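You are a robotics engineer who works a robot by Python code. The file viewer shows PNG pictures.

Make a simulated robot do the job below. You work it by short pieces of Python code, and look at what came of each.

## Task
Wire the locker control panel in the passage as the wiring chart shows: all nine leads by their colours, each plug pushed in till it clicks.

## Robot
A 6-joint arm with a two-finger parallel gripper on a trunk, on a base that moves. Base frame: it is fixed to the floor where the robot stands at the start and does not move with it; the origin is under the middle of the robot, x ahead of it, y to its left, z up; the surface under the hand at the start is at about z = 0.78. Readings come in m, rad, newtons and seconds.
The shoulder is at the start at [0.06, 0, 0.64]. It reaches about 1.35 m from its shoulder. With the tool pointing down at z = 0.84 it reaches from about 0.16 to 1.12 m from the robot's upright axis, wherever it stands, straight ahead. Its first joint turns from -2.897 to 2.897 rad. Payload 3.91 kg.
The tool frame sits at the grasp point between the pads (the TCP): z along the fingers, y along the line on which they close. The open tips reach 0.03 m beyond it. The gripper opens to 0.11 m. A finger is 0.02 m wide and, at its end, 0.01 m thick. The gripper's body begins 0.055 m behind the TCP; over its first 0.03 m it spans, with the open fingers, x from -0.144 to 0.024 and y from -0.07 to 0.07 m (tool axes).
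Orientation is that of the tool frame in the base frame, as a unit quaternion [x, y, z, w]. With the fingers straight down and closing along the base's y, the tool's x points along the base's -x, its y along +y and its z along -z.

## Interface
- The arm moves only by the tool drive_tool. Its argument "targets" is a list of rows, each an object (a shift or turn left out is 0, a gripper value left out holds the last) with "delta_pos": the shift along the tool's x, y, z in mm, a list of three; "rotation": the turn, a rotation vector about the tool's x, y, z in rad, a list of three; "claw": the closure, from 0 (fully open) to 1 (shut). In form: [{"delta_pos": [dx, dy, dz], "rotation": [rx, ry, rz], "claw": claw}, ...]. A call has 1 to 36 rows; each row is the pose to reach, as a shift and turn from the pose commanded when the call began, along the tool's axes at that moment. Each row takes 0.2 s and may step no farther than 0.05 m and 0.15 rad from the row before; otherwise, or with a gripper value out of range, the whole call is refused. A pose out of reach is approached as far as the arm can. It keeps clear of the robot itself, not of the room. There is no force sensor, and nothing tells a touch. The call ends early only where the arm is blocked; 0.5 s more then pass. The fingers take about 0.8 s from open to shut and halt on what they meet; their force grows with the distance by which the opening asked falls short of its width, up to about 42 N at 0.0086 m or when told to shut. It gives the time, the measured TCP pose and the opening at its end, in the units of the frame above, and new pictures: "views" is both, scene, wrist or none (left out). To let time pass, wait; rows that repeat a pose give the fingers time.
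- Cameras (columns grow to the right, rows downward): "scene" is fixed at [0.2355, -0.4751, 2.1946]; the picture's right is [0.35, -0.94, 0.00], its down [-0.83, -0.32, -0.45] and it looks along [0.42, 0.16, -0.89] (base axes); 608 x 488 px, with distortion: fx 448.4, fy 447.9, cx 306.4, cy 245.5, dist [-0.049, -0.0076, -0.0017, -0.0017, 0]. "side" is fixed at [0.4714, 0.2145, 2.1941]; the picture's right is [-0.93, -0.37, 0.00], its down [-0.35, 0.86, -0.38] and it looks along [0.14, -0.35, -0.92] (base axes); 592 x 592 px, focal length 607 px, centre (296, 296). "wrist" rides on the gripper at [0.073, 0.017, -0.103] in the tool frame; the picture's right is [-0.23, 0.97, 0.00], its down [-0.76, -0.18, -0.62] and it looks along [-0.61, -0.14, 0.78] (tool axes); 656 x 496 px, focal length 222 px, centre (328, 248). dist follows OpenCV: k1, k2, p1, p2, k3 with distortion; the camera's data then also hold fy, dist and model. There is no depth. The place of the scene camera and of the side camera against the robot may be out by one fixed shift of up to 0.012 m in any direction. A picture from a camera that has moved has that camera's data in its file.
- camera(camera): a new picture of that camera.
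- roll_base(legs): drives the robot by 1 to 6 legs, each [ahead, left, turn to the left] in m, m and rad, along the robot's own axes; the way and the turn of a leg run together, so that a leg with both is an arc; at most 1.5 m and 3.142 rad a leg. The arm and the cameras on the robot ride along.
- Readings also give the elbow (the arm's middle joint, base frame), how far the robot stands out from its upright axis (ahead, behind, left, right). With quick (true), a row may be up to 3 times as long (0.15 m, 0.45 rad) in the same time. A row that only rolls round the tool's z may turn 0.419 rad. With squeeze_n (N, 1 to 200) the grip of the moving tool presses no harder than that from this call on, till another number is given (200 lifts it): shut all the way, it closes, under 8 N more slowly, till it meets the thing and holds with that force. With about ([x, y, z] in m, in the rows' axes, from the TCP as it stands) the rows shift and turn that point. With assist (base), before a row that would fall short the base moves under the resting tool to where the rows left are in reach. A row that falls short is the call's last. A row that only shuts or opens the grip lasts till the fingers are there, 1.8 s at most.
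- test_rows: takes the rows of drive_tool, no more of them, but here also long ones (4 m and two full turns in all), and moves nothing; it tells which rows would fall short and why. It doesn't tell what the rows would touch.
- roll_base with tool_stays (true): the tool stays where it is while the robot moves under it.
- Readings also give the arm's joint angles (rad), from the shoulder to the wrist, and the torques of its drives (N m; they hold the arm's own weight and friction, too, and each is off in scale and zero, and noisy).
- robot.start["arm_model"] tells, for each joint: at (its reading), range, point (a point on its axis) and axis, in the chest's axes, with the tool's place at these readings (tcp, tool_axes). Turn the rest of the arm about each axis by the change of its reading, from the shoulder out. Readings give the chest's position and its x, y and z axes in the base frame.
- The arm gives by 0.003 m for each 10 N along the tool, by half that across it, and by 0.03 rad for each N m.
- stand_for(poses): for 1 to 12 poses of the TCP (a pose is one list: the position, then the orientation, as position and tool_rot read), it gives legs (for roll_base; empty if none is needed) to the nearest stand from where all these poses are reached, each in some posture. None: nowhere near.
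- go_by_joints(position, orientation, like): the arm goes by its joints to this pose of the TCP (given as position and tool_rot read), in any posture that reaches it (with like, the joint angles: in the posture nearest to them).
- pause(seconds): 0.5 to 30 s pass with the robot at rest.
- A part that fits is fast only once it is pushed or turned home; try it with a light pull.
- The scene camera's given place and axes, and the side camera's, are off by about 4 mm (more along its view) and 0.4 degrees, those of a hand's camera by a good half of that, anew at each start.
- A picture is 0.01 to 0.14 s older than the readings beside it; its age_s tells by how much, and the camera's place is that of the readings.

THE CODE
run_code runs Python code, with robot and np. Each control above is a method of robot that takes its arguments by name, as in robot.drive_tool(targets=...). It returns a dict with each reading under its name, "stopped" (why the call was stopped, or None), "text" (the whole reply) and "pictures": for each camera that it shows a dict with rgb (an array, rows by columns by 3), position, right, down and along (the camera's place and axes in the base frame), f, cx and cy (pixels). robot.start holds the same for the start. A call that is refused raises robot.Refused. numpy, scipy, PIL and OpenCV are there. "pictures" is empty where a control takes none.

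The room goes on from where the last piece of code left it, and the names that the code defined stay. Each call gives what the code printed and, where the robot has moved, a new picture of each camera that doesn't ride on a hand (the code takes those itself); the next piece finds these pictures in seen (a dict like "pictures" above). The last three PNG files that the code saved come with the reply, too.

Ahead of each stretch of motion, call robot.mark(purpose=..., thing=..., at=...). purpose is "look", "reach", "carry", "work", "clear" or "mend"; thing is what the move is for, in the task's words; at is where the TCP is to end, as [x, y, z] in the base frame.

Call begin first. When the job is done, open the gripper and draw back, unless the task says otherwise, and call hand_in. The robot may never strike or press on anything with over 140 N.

Request:
begin()

```text
The code runs in /workdir/runs/start0.
t: 0.0
position: [0.4641, -0.3713, 0.999]
tool_rot: [0.0, 1.0, 0.0, -0.001]
width: 0.1098
joint angles: [0.744, -0.082, 0.0, 1.791, 0.0, 1.433, -0.744]
joint torques: [-0.56, -22.41, -1.83, -23.41, 0.18, 0.09, -0.09]
elbow: [0.0582, 0.0016, 1.2378]
robot x, y, heading: [-0.0015, -0.0028, 0.001]
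stands out: [0.61, 0.305, 0.305, 0.441]
chest position: [0.0621, -0.0008, 0.6386]
chest axes: [[1.0, 0.0, -0.0022], [0.0, 1.0, 0.0011], [0.0022, -0.0011, 1.0]]
at 0 s; pictures: scene, side
```

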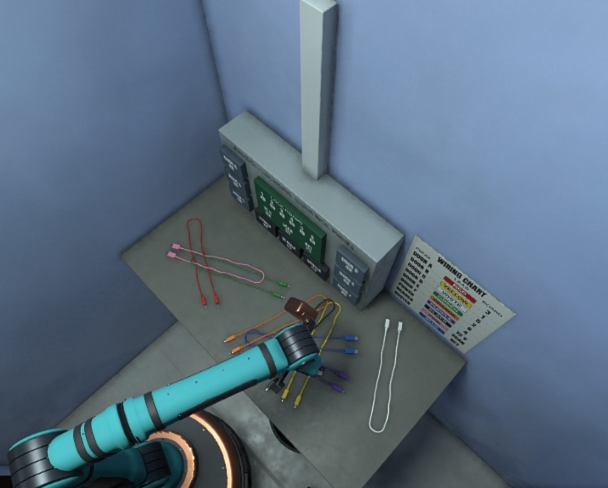

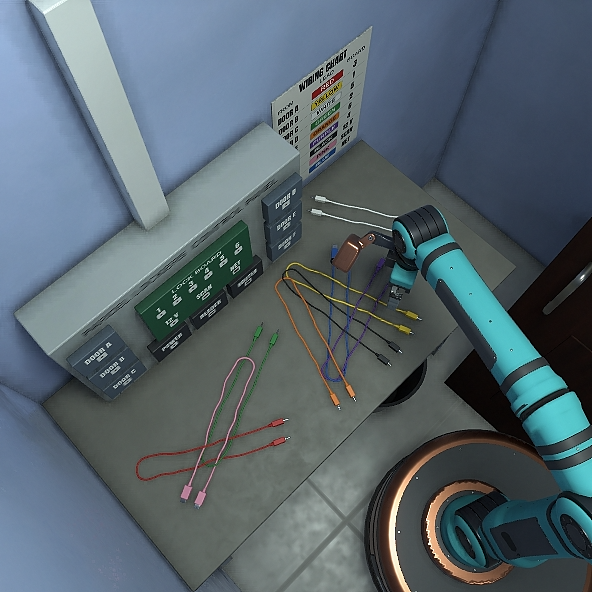

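```python
import numpy as np, cv2, os, json
from PIL import Image
print(robot.start.keys())
for k,v in robot.start.items():
    if k!='pictures': print(k, v)
P={}
for c in ['scene','side','wrist']:
    r=robot.camera(camera=c)
    p=r['pictures'][c]; P[c]=p
    print(c,{k:(v if k!='rgb' else v.shape) for k,v in p.items()})
def up(img,box,s,name):
    x0,y0,x1,y1=box
    im=Image.fromarray(img[y0:y1,x0:x1]).resize((int((x1-x0)*s),int((y1-y0)*s)),Image.LANCZOS); im.save(name)
up(P['wrist']['rgb'],(0,0,656,496),2,'w.png')
up(P['scene']['rgb'],(370,220,530,370),7,'a.png')
up(P['side']['rgb'],(250,10,400,200),6,'b.png')
```

```text
dict_keys(['stopped', 'text', 't', 'position', 'tool_rot', 'width', 'joint angles', 'joint torques', 'elbow', 'robot x, y, heading', 'stands out', 'chest position', 'chest axes', 'pictures', 'arm_model'])
stopped None
text t: 0.0
position: [0.4641, -0.3713, 0.999]
tool_rot: [0.0, 1.0, 0.0, -0.001]
width: 0.1098
joint angles: [0.744, -0.082, 0.0, 1.791, 0.0, 1.433, -0.744]
joint torques: [-0.56, -22.41, -1.83, -23.41, 0.18, 0.09, -0.09]
elbow: [0.0582, 0.0016, 1.2378]
robot x, y, heading: [-0.0015, -0.0028, 0.001]
stands out: [0.61, 0.305, 0.305, 0.441]
chest position: [0.0621, -0.0008, 0.6386]
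chest axes: [[1.0, 0.0, -0.0022], [0.0, 1.0, 0.0011], [0.0022, -0.0011, 1.0]]
t 0.0
position [0.4641, -0.3713, 0.999]
tool_rot [0.0, 1.0, 0.0, -0.001]
width 0.1098
joint angles [0.744, -0.082, 0.0, 1.791, 0.0, 1.433, -0.744]
joint torques [-0.56, -22.41, -1.83, -23.41, 0.18, 0.09, -0.09]
elbow [0.0582, 0.0016, 1.2378]
robot x, y, heading [-0.0015, -0.0028, 0.001]
stands out [0.61, 0.305, 0.305, 0.441]
chest position [0.0621, -0.0008, 0.6386]
chest axes [[1.0, 0.0, -0.0022], [0.0, 1.0, 0.0011], [0.0022, -0.0011, 1.0]]
arm_model {'at': [0.74316, -0.08203, 0.0, 1.79001, 0.00052, 1.43274, -0.74316], 'range': [[-2.86234, 2.86234], [-1.46608, 2.05949], [0.0, 0.0], [0.03491, 2.56563], [-2.86234, 2.86234], [-2.00713, 2.00713], [-3.00197, 3.00197]], 'point': [[-0.0011, 0.0006, -0.1493], [-0.0014, 0.0007, 0.0007], [-0.0125, 0.0108, 0.1779], [-0.0046, 0.0031, 0.5952], [0.1278, -0.1185, 0.6175], [0.3993, -0.3679, 0.5676], [0.3996, -0.368, 0.4976]], 'axis': [[0.0022, -0.0011, -1.0], [0.6766, 0.7364, 0.0006], [0.0, 0.0, 0.0], [0.6766, 0.7364, 0.0006], [0.7298, -0.6704, -0.1343], [0.6766, 0.7363, 0.0012], [0.0033, -0.0014, -1.0]], 'slides': [False, False, False, False, False, False, False], 'tcp': [0.4, -0.3682, 0.3626], 'tool_axes': [[-1.0, 0.0, -0.0033], [0.0, 1.0, -0.0014], [0.0033, -0.0014, -1.0]]}
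scene {'position': array([ 0.2355, -0.4751,  2.1946]), 'right': array([ 0.3539, -0.9353,  0.    ]), 'down': array([-0.8334, -0.3154, -0.4539]), 'along': array([ 0.4245,  0.1607, -0.891 ]), 'f': 448.4, 'cx': 306.4, 'cy': 245.5, 'fy': 447.9, 'dist': array([-0.049 , -0.0076, -0.0017, -0.0017,  0.    ]), 'model': 'radial', 'age_s': 0.044, 'rgb': (488, 608, 3)}
side {'position': array([0.4714, 0.2145, 2.1941]), 'right': array([-0.9277, -0.3733,  0.    ]), 'down': array([-0.3451,  0.8577, -0.3812]), 'along': array([ 0.1423, -0.3537, -0.9245]), 'f': 606.6, 'cx': 296.0, 'cy': 296.0, 'age_s': 0.042, 'rgb': (592, 592, 3)}
wrist {'position': array([ 0.3915, -0.3532,  1.1036]), 'right': array([ 0.2271,  0.9738, -0.    ]), 'down': array([ 0.7635, -0.178 ,  0.6208]), 'along': array([ 0.6046, -0.141 , -0.784 ]), 'f': 221.6, 'cx': 328.0, 'cy': 248.0, 'age_s': 0.046, 'rgb': (496, 656, 3)}
at 0 s; pictures: w.png, a.png, b.png
```

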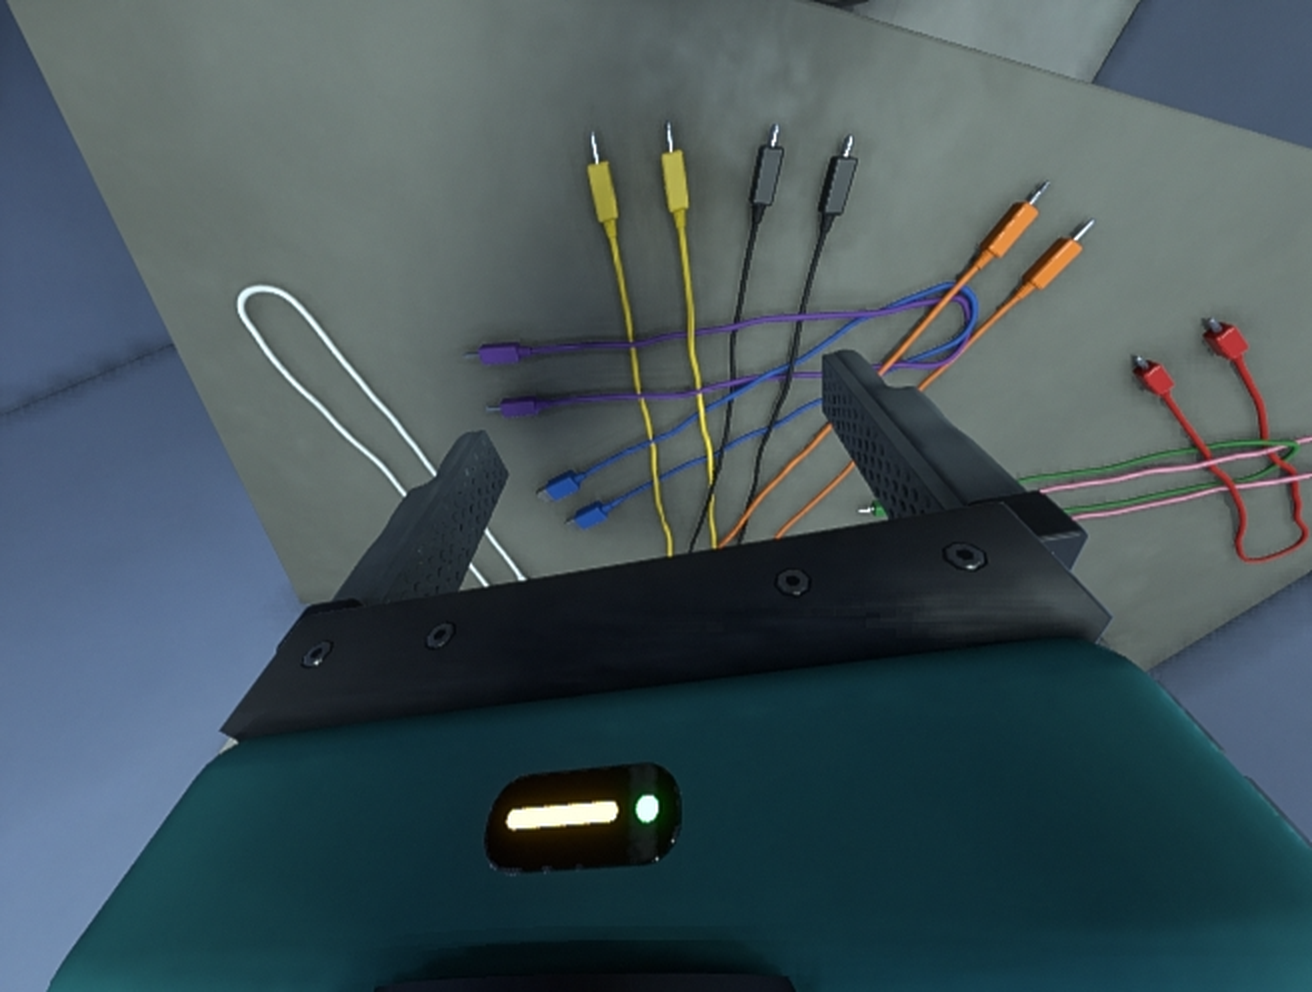

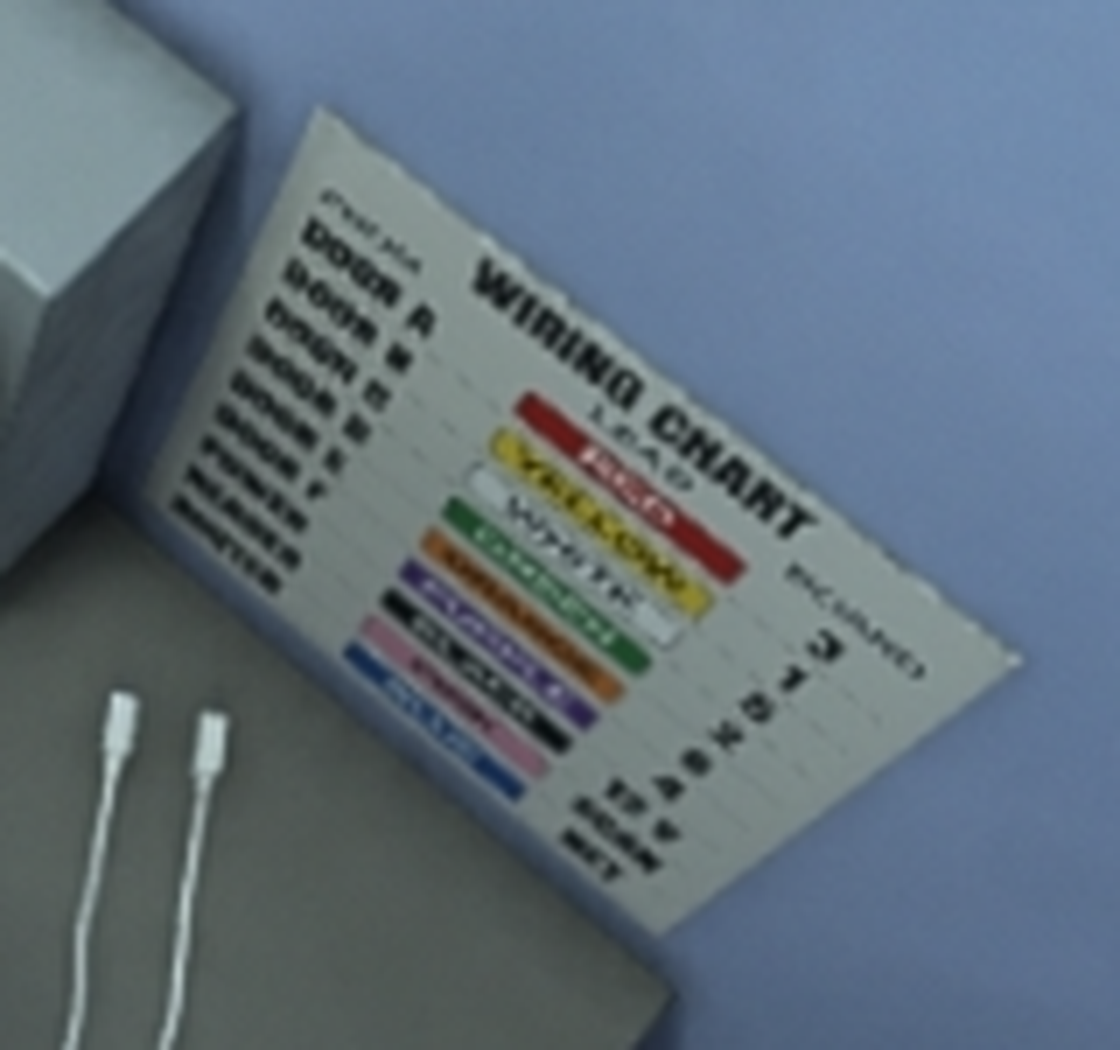

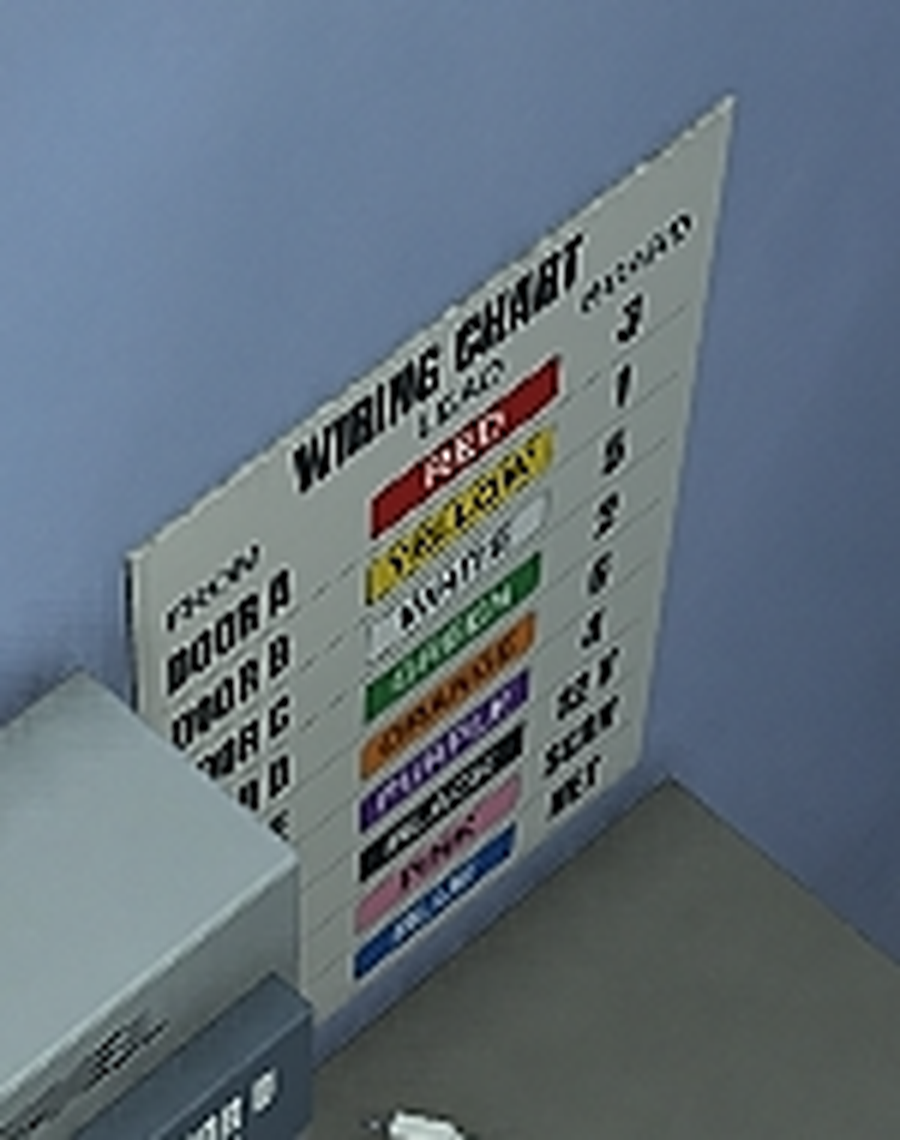

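```python
def avg(c,n=8):
    ims=[robot.camera(camera=c)['pictures'][c] for i in range(n)]
    p=dict(ims[0]); p['rgb']=np.mean([i['rgb'].astype(float) for i in ims],0).round().astype(np.uint8)
    print(c,np.abs(ims[0]['rgb'].astype(float)-ims[1]['rgb']).mean())
    return p
for c in P: P[c]=avg(c)
P0=dict(P)
up(P['side']['rgb'],(50,150,320,420),5,'a.png')
up(P['scene']['rgb'],(200,100,410,320),6,'b.png')
up(P['side']['rgb'],(120,170,450,520),4,'c.png')
```

```text
scene 0.8125606665228645
side 0.798704954954955
wrist 4.214583538224495
at 0 s; pictures: a.png, b.png, c.png
```

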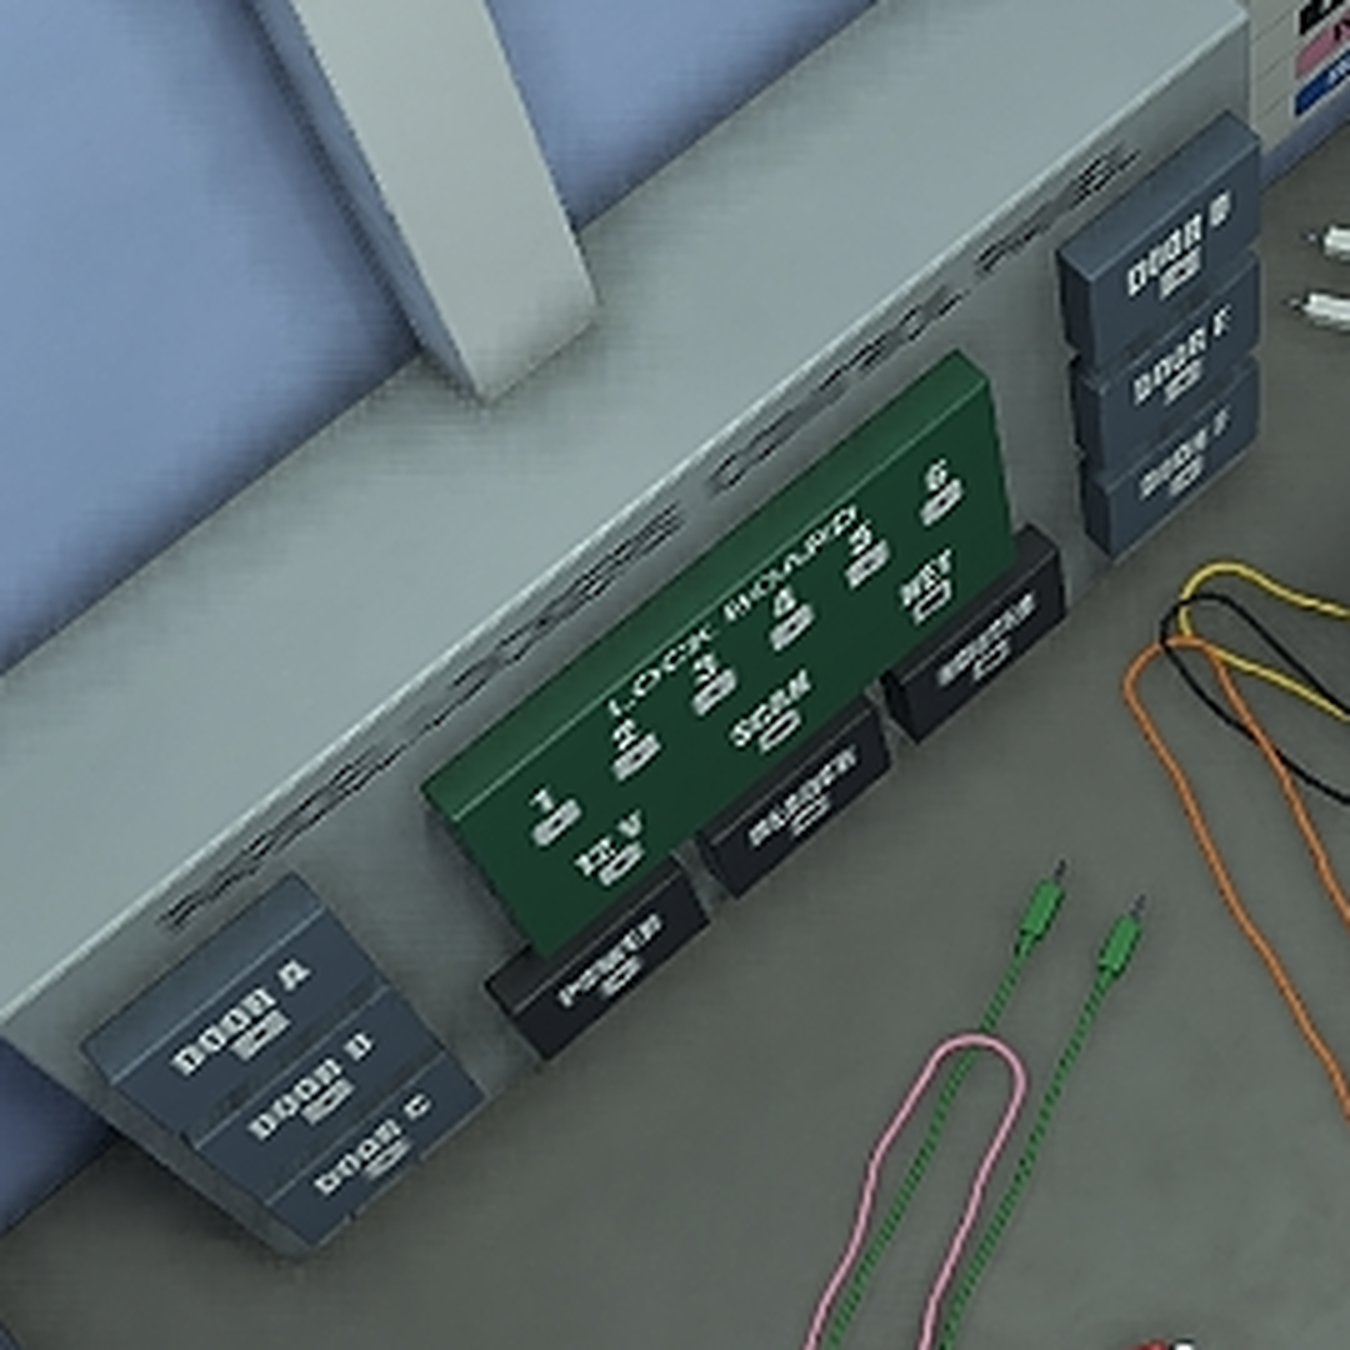

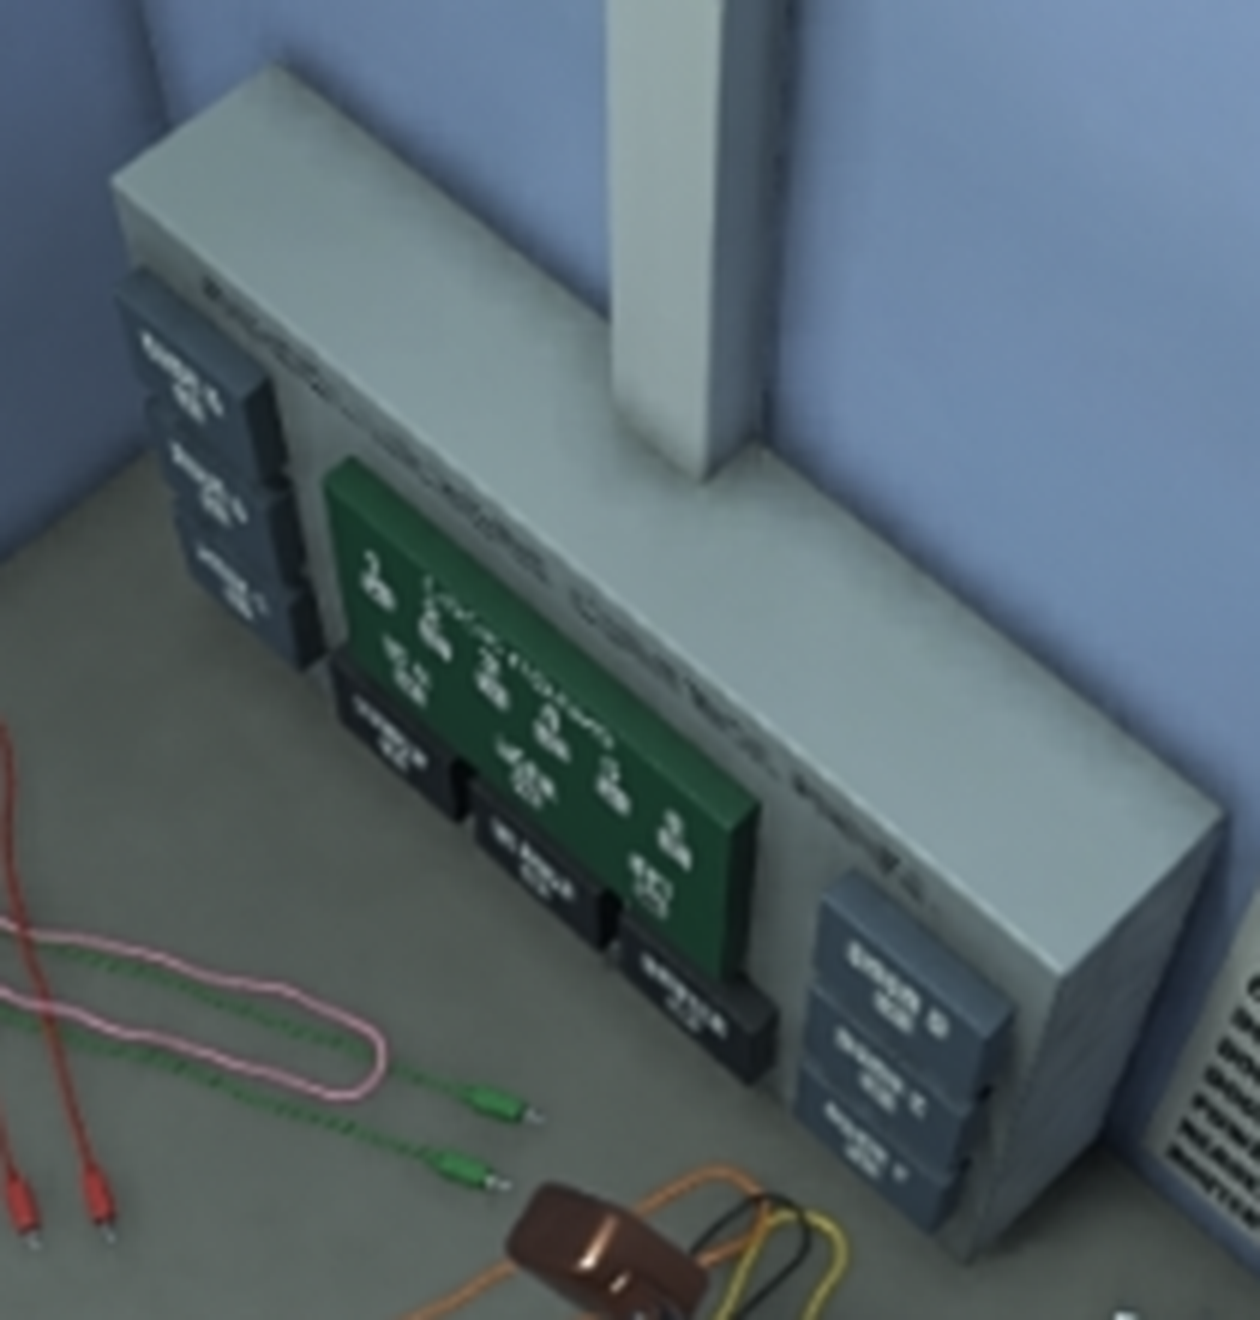

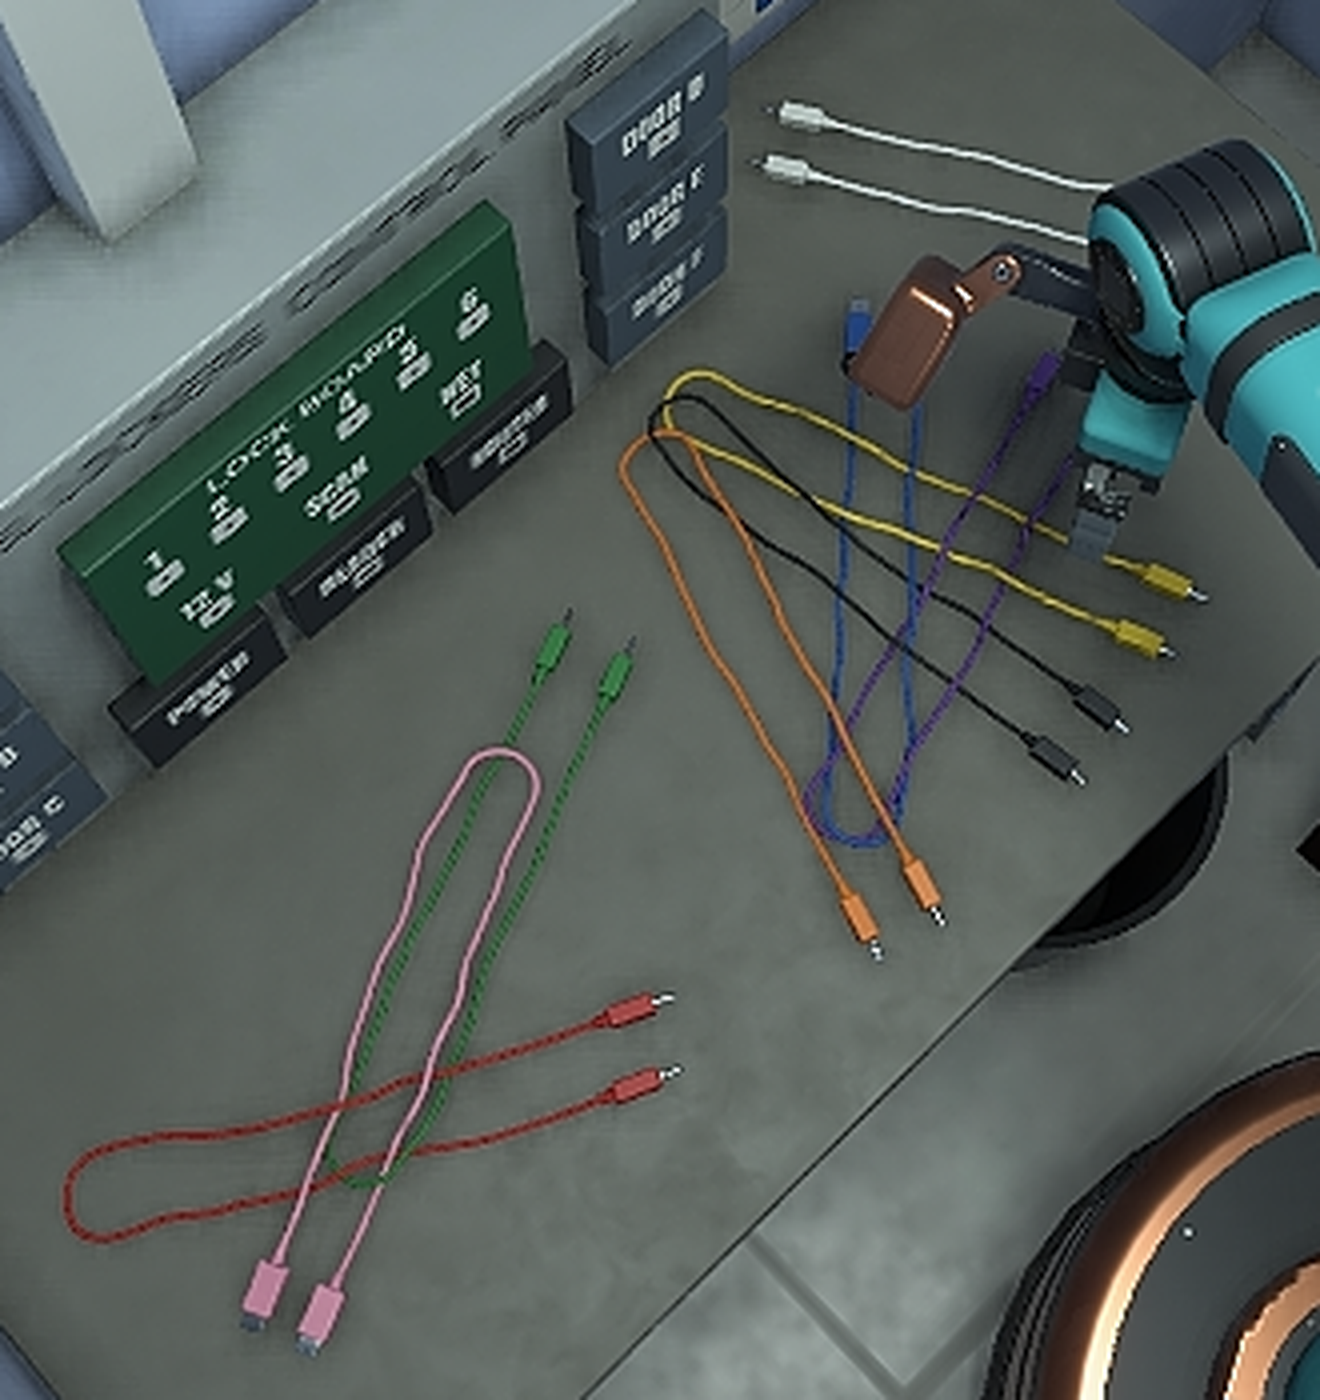

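```python
from scipy.spatial.transform import Rotation as Rot
from scipy.optimize import least_squares
np.set_printoptions(precision=4,suppress=True,linewidth=160)
def camR(p): return np.array([p['right'],p['down'],p['along']],float)
def camK(p): return np.array([[p['f'],0,p['cx']],[0,p.get('fy',p['f']),p['cy']],[0,0,1.]])
def ray(p,uv):
    d=p.get('dist',None)
    if d is None: x=np.array([(uv[0]-p['cx'])/p['f'],(uv[1]-p['cy'])/p['f']])
    else: x=cv2.undistortPoints(np.array([[uv]],float),camK(p),np.array(d,float))[0,0]
    v=camR(p).T@np.array([x[0],x[1],1.]); return np.array(p['position'],float),v/np.linalg.norm(v)
def proj(p,X):
    X=np.atleast_2d(X); c=(X-np.array(p['position']))@camR(p).T
    d=p.get('dist',None)
    uv=cv2.projectPoints(c,np.zeros(3),np.zeros(3),camK(p),np.zeros(5) if d is None else np.array(d,float))[0][:,0]
    return uv if len(uv)>1 else uv[0]
def onplane(p,uv,n,d):
    o,v=ray(p,uv); n=np.array(n,float); return o+v*(d-n@o)/(n@v)
def onz(p,uv,z): return onplane(p,uv,[0,0,1],z)
def tri(obs):
    A=np.zeros((3,3));b=np.zeros(3);R=[]
    for p,uv in obs:
        o,v=ray(p,uv);M=np.eye(3)-np.outer(v,v);A+=M;b+=M@o;R.append((M,o))
    X=np.linalg.solve(A,b); return X,[round(float(np.linalg.norm(M@(X-o)))*1000,1) for M,o in R]
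# pixel coordinates: continuous (corner origin) 
sd=lambda x,y:(50+x/5,150+y/5)
sc=lambda x,y:(200+x/6,100+y/6)
S={'A':((262,1033),(190,405)),'B':((328,1100),(222,510)),'C':((388,1162),(240,603)),
'D':((1180,275),(893,1015)),'E':((1184,382),(878,1097)),'F':((1187,473),(862,1168)),
'1':((556,823),(378,597)),'2':((635,756),(436,643)),'3':((713,690),(492,692)),'4':((790,626),(551,742)),'5':((866,563),(613,793)),'6':((941,501),(675,848)),
'12V':((620,864),(411,690)),'SCAN':((780,731),(530,793)),'NET':((932,602),(650,903)),
'POWER':((620,976),(397,758)),'READER':((810,815),(536,885)),'ROUTER':((992,657),(686,1020))}
S3={}
for k,(a,b) in S.items():
    X,e=tri([(P['side'],sd(*a)),(P['scene'],sc(*b))]); S3[k]=X; print(k,X,e)
print('top',tri([(P['side'],sd(1245,15)),(P['scene'],sc(1060,975))]),tri([(P['side'],sd(3,1025)),(P['scene'],sc(112,180))]))
sd2=lambda x,y:(120+x/4,170+y/4)
print('green',tri([(P['side'],sd2(551,650)),(P['scene'],sc(495,1102))]),tri([(P['side'],sd2(616,677)),(P['scene'],sc(458,1170))]))
print('red',tri([(P['side'],sd2(631,1010)),(P['scene'],sc(100,1200))]),tri([(P['side'],sd2(638,1085)),(P['scene'],sc(23,1207))]))
w=lambda x,y:(x/2,y/2)
for n,a,b in [('y1',(1168,582),(602,190)),('y2',(1138,638),(676,180)),('k1',(1098,707),(768,175)),('k2',(1054,759),(838,185)),('o1',(922,884),(1012,227)),('o2',(859,918),(1054,263)),('r2',(638,1085),(1225,338)),('r1',(631,1010),(1153,377))]:
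    print(n,tri([(P['side'],sd2(*a)),(P['wrist'],w(*b))]))
print('table corners')
for uv in [(121,257),(465,358),(357,487)]: print(onz(P['scene'],uv,0.78))
for uv in [(40,404),(362,139),(515,265),(197,590)]: print(onz(P['side'],uv,0.78))
```

```text
A [0.9437 0.0404 1.0688] [0.1, 0.1]
B [0.9474 0.0398 0.968 ] [1.1, 1.1]
C [0.9454 0.0417 0.8752] [1.4, 1.4]
D [ 0.7453 -0.4063  1.0646] [1.3, 1.3]
E [ 0.7451 -0.4076  0.9677] [0.9, 0.9]
F [ 0.744  -0.4077  0.8752] [0.4, 0.4]
1 [ 0.8877 -0.0869  1.0386] [0.7, 0.7]
2 [ 0.8713 -0.1254  1.0397] [0.1, 0.1]
3 [ 0.8536 -0.1632  1.0418] [0.0, 0.0]
4 [ 0.8366 -0.2013  1.0425] [0.4, 0.4]
5 [ 0.82   -0.2399  1.0424] [1.0, 1.0]
6 [ 0.8028 -0.2786  1.0415] [1.0, 1.0]
12V [ 0.8821 -0.1007  0.9619] [0.2, 0.2]
SCAN [ 0.8453 -0.1831  0.9622] [1.1, 1.1]
NET [ 0.808  -0.2645  0.9627] [0.4, 0.4]
POWER [ 0.8933 -0.0785  0.8556] [0.3, 0.3]
READER [ 0.8451 -0.1831  0.857 ] [0.4, 0.4]
ROUTER [ 0.798  -0.2897  0.8567] [0.2, 0.2]
top (array([ 0.742 , -0.4728,  1.1664]), [0.9, 0.9]) (array([0.9872, 0.0873, 1.1729]), [1.6, 1.6])
green (array([ 0.7387, -0.1979,  0.7929]), [1.1, 1.1]) (array([ 0.6936, -0.1951,  0.797 ]), [0.0, 0.0])
red (array([ 0.6093, -0.0147,  0.7882]), [0.4, 0.4]) (array([0.5896, 0.0231, 0.7894]), [0.9, 0.9])
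y1 (array([ 0.4032, -0.3901,  0.7707]), [2.1, 2.1])
y2 (array([ 0.4088, -0.3449,  0.7773]), [1.5, 1.5])
k1 (array([ 0.4182, -0.2918,  0.7818]), [1.8, 1.8])
k2 (array([ 0.4325, -0.2511,  0.7806]), [1.9, 1.9])
o1 (array([ 0.4793, -0.1477,  0.7856]), [0.9, 0.9])
o2 (array([ 0.5071, -0.1153,  0.7847]), [1.4, 1.4])
r2 (array([0.5902, 0.0221, 0.782 ]), [0.9, 0.9])
r1 (array([ 0.6107, -0.0161,  0.7831]), [1.4, 1.4])
table corners
[0.6356 0.3737 0.78  ]
[ 0.7122 -0.833   0.78  ]
[ 0.2443 -0.6249  0.78  ]
[1.1445 0.1526 0.78  ]
[ 0.6952 -0.8408  0.78  ]
[ 0.198  -0.6172  0.78  ]
[0.6326 0.3712 0.78  ]
at 0 s; pictures: none, as the robot has not moved
```

```python
def toolR(q): return Rot.from_quat(q).as_matrix()
st=robot.start
def overlay(p,pts,box,s,name,img=None):
    x0,y0,x1,y1=box
    im=np.array(Image.fromarray((p['rgb'] if img is None else img)[y0:y1,x0:x1]).resize((int((x1-x0)*s),int((y1-y0)*s)),Image.LANCZOS))
    for k,X in pts.items():
        uv=proj(p,X); c=(int((uv[0]-x0)*s),int((uv[1]-y0)*s))
        cv2.drawMarker(im,c,(255,0,255),cv2.MARKER_CROSS,12,1); cv2.putText(im,str(k),(c[0]+6,c[1]-6),0,0.5,(255,255,0),1)
    Image.fromarray(im).save(name)
R0=toolR(st['tool_rot']);p0=np.array(st['position'])
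pts={'tcp':p0,'cam':P['wrist']['position'],'br':p0+R0@[-0.144,0,-0.07],'tipL':p0+R0@[0,0.06,0.03],'tipR':p0+R0@[0,-0.06,0.03],'w':p0+R0@[0,0,-0.205]}
overlay(P['scene'],pts,(230,280,380,420),8,'a.png')
overlay(P['side'],pts,(320,190,470,330),8,'b.png')
up(P['wrist']['rgb'],(200,40,570,290),4,'c.png')
```

```text
at 0 s; pictures: a.png, b.png, c.png
```

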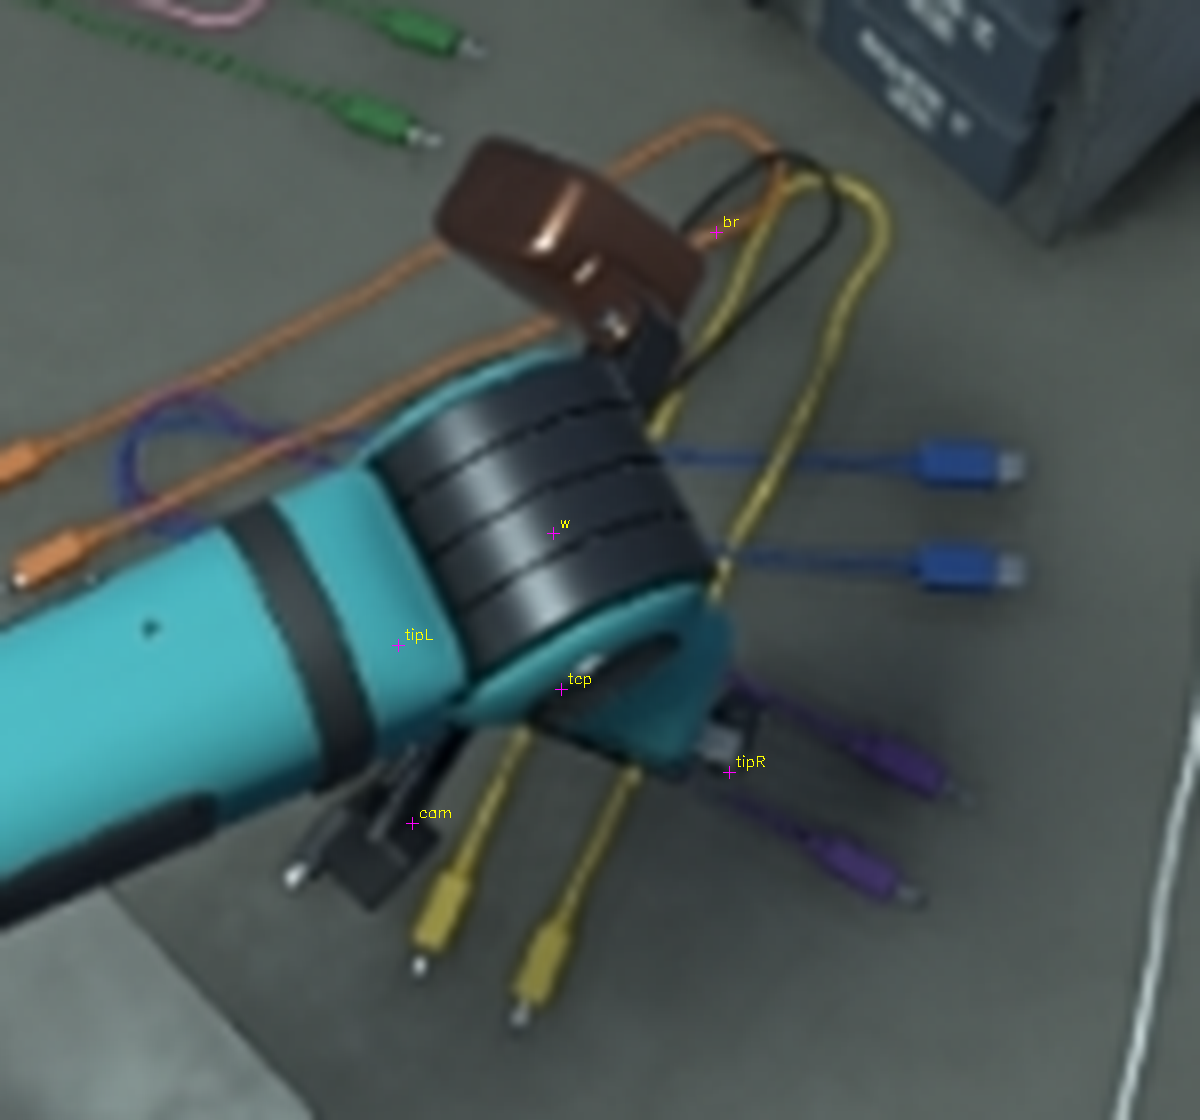

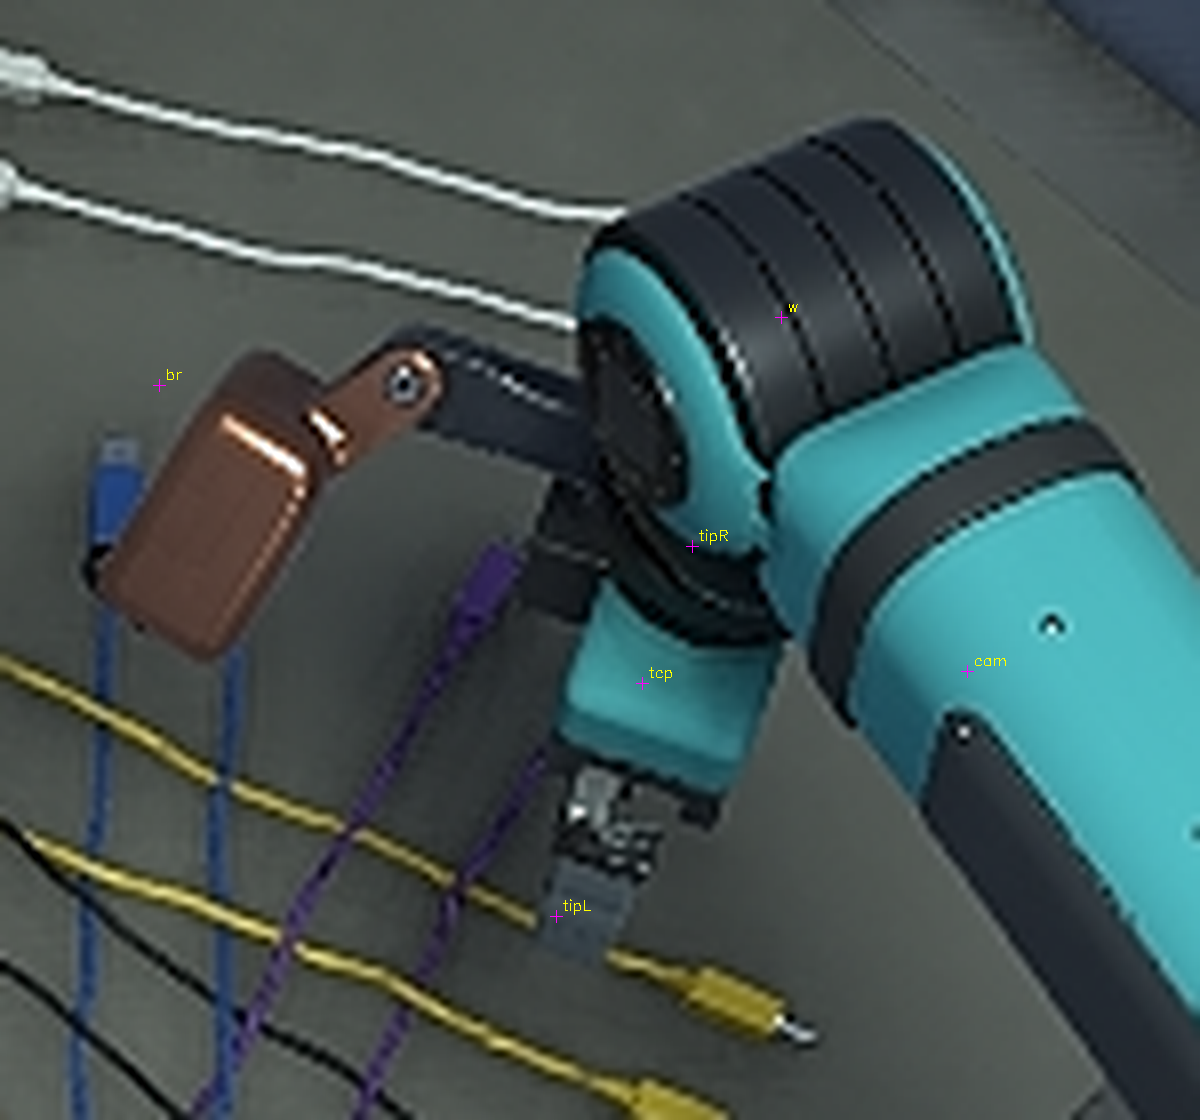

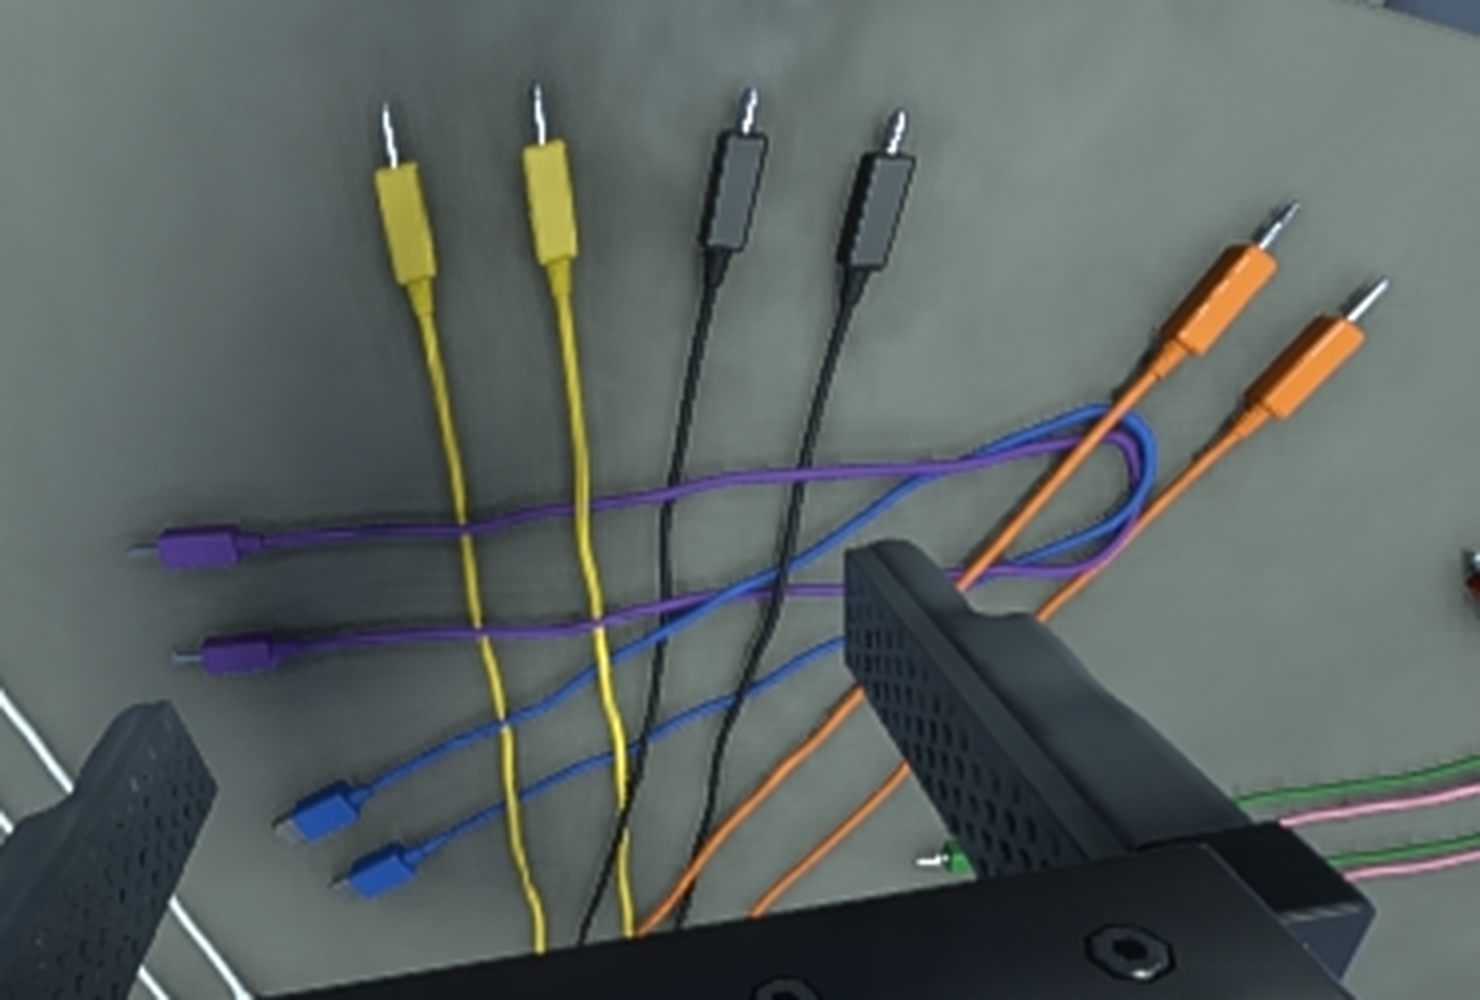

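```python
A=lambda x,y:(230+x/8,280+y/8); B=lambda x,y:(320+x/8,190+y/8)
def tt(a,b):
    X,e=tri([(P['scene'],A(*a)),(P['side'],B(*b))]); print(R0.T@(X-p0),e)
tt((615,325),(403,382))
tt((545,243),(298,470))
tt((578,187),(228,422))
tt((440,222),(210,655))
tt((492,140),(98,590))
tt((703,268),(258,352))
tt((585,272),(328,432))
# camera housing corners, at guessed heights
for uv in [(372,908),(320,868),(438,838)]:
    for z in [1.10,1.125]:
        print(uv,z,R0.T@(onz(P['scene'],A(*uv),z)-p0))
# panel frame
pts=np.array(list(S3.values())); c=pts.mean(0)
u_,s_,vt=np.linalg.svd((pts-c)[:,:2]); v=vt[0]*np.sign(vt[0][1]); U=np.array([v[1],-v[0],0]); V=np.array([v[0],v[1],0]); Z=np.array([0,0,1.])
print(U,V,np.degrees(np.arctan2(U[1],U[0])),c)
for k,X in S3.items(): print(k,(X-c)@U,(X-c)@V,X[2])
for X in [[0.6356,0.3737,0.78],[0.7122,-0.833,0.78],[0.198,-0.6172,0.78],[1.1445,0.1526,0.78],[0,0,0],[0.742,-0.4728,1.166]]: print((X-c)@U,(X-c)@V)
```

```text
[-0.0811  0.0128 -0.1401] [0.8, 0.8]
[-0.0981  0.043  -0.1369] [1.8, 1.8]
[-0.1176  0.0394 -0.1411] [1.5, 1.5]
[-0.1038  0.0817 -0.1021] [1.6, 1.6]
[-0.1354  0.0761 -0.1035] [1.4, 1.4]
[-0.1206 -0.0025 -0.1011] [0.4, 0.4]
[-0.095   0.0285 -0.1331] [1.7, 1.7]
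(372, 908) 1.1 [ 0.0992  0.0205 -0.1008]
(372, 908) 1.125 [ 0.1022  0.0176 -0.1258]
(320, 868) 1.1 [ 0.094   0.0393 -0.1008]
(320, 868) 1.125 [ 0.0971  0.036  -0.1258]
(438, 838) 1.1 [ 0.0735  0.0099 -0.1009]
(438, 838) 1.125 [ 0.0771  0.0073 -0.1258]
[ 0.9125 -0.409   0.    ] [0.409  0.9125 0.    ] -24.143580772707153 [ 0.8453 -0.183   0.9735]
A -0.0015834625146470965 0.24417325095859452 1.0687605353510639
B 0.0020550477821362854 0.24512149764122462 0.9680309366749933
C -0.0005329603657794278 0.24598931123562742 0.8751796922174191
D 0.00013682802810300142 -0.24464379596547986 1.0646078620043902
E 0.00044707280993587365 -0.24585983006019108 0.9676849259160055
F -0.0004960005453046343 -0.24647296008340353 0.8752444433368448
1 -0.0005622740181388299 0.1050653393472039 1.0385866186721595
2 0.00019124523128007857 0.06328084374076122 1.0396750149592364
3 -0.0005022420298261527 0.021531797903784775 1.0418392660617553
4 -0.0004693536709194435 -0.020213770424330285 1.042537629647399
5 0.00020120559947918616 -0.062260657100776155 1.0423769398027596
6 0.0003180645118673477 -0.10462518332244333 1.0415440168116346
12V -2.343630908614982e-05 0.09023176799281747 0.9618924215885171
SCAN 8.053217426231353e-05 1.615425248903212e-05 0.962168207783603
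NET -0.0007148061014526562 -0.08955784013402728 0.9627350507316557
POWER 0.0010724415621313004 0.115025879178448 0.8555903442079869
READER -9.800283357337894e-05 -0.00011394802186927213 0.8570218374847899
ROUTER 0.0004801006895312405 -0.11668785713843062 0.856744943369711
-0.4190349390211928 0.42228104362811086
0.14443441629275072 -0.6475295637328784
-0.4130526014035996 -0.6609275150699032
0.135783535797165 0.428674790591453
-0.8461822458348947 -0.17870500303337475
0.024296925476927224 -0.306649726692789
at 0 s; pictures: none, as the robot has not moved
```

```python
C0=np.array([c[0],c[1],0.])
def PB(u,v,z): return C0+u*U+v*V+z*Z
def BP(X): X=np.array(X); return np.array([(X-C0)@U,(X-C0)@V,X[2]])
def ortho(p,z,ur=(-0.45,0.16),vr=(-0.68,0.45),res=0.0008,grid=0.1):
    us=np.arange(ur[1],ur[0],-res); vs=np.arange(vr[1],vr[0],-res)
    vv,uu=np.meshgrid(vs,us)
    X=C0+uu[...,None]*U+vv[...,None]*V+z*Z
    uv=proj(p,X.reshape(-1,3)).reshape(*uu.shape,2).astype(np.float32)-0.5
    im=cv2.remap(p['rgb'],uv[...,0],uv[...,1],cv2.INTER_CUBIC)
    if grid:
        for u in np.arange(np.ceil(ur[0]/grid),ur[1]/grid)*grid:
            y=int((ur[1]-u)/res); cv2.putText(im,'%.2f'%u,(2,y-2),0,0.45,(255,255,0),1)
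            for v in np.arange(np.ceil(vr[0]/grid),vr[1]/grid)*grid:
                x=int((vr[1]-v)/res); cv2.drawMarker(im,(x,y),(255,255,0),cv2.MARKER_CROSS,7,1)
        for v in np.arange(np.ceil(vr[0]/grid),vr[1]/grid)*grid:
            cv2.putText(im,'%.2f'%v,(int((vr[1]-v)/res)-15,12),0,0.45,(255,255,0),1)
    return im
Image.fromarray(ortho(P['side'],0.783)).save('a.png')
Image.fromarray(np.hstack([ortho(P['side'],0.0,(-1.5,0.3),(-1.3,0.7),0.003,0.2),ortho(P['scene'],0.0,(-1.5,0.3),(-1.3,0.7),0.003,0.2)])).save('b.png')
Image.fromarray(ortho(P['scene'],0.783)).save('c.png')
```

```text
at 0 s; pictures: a.png, b.png, c.png
```

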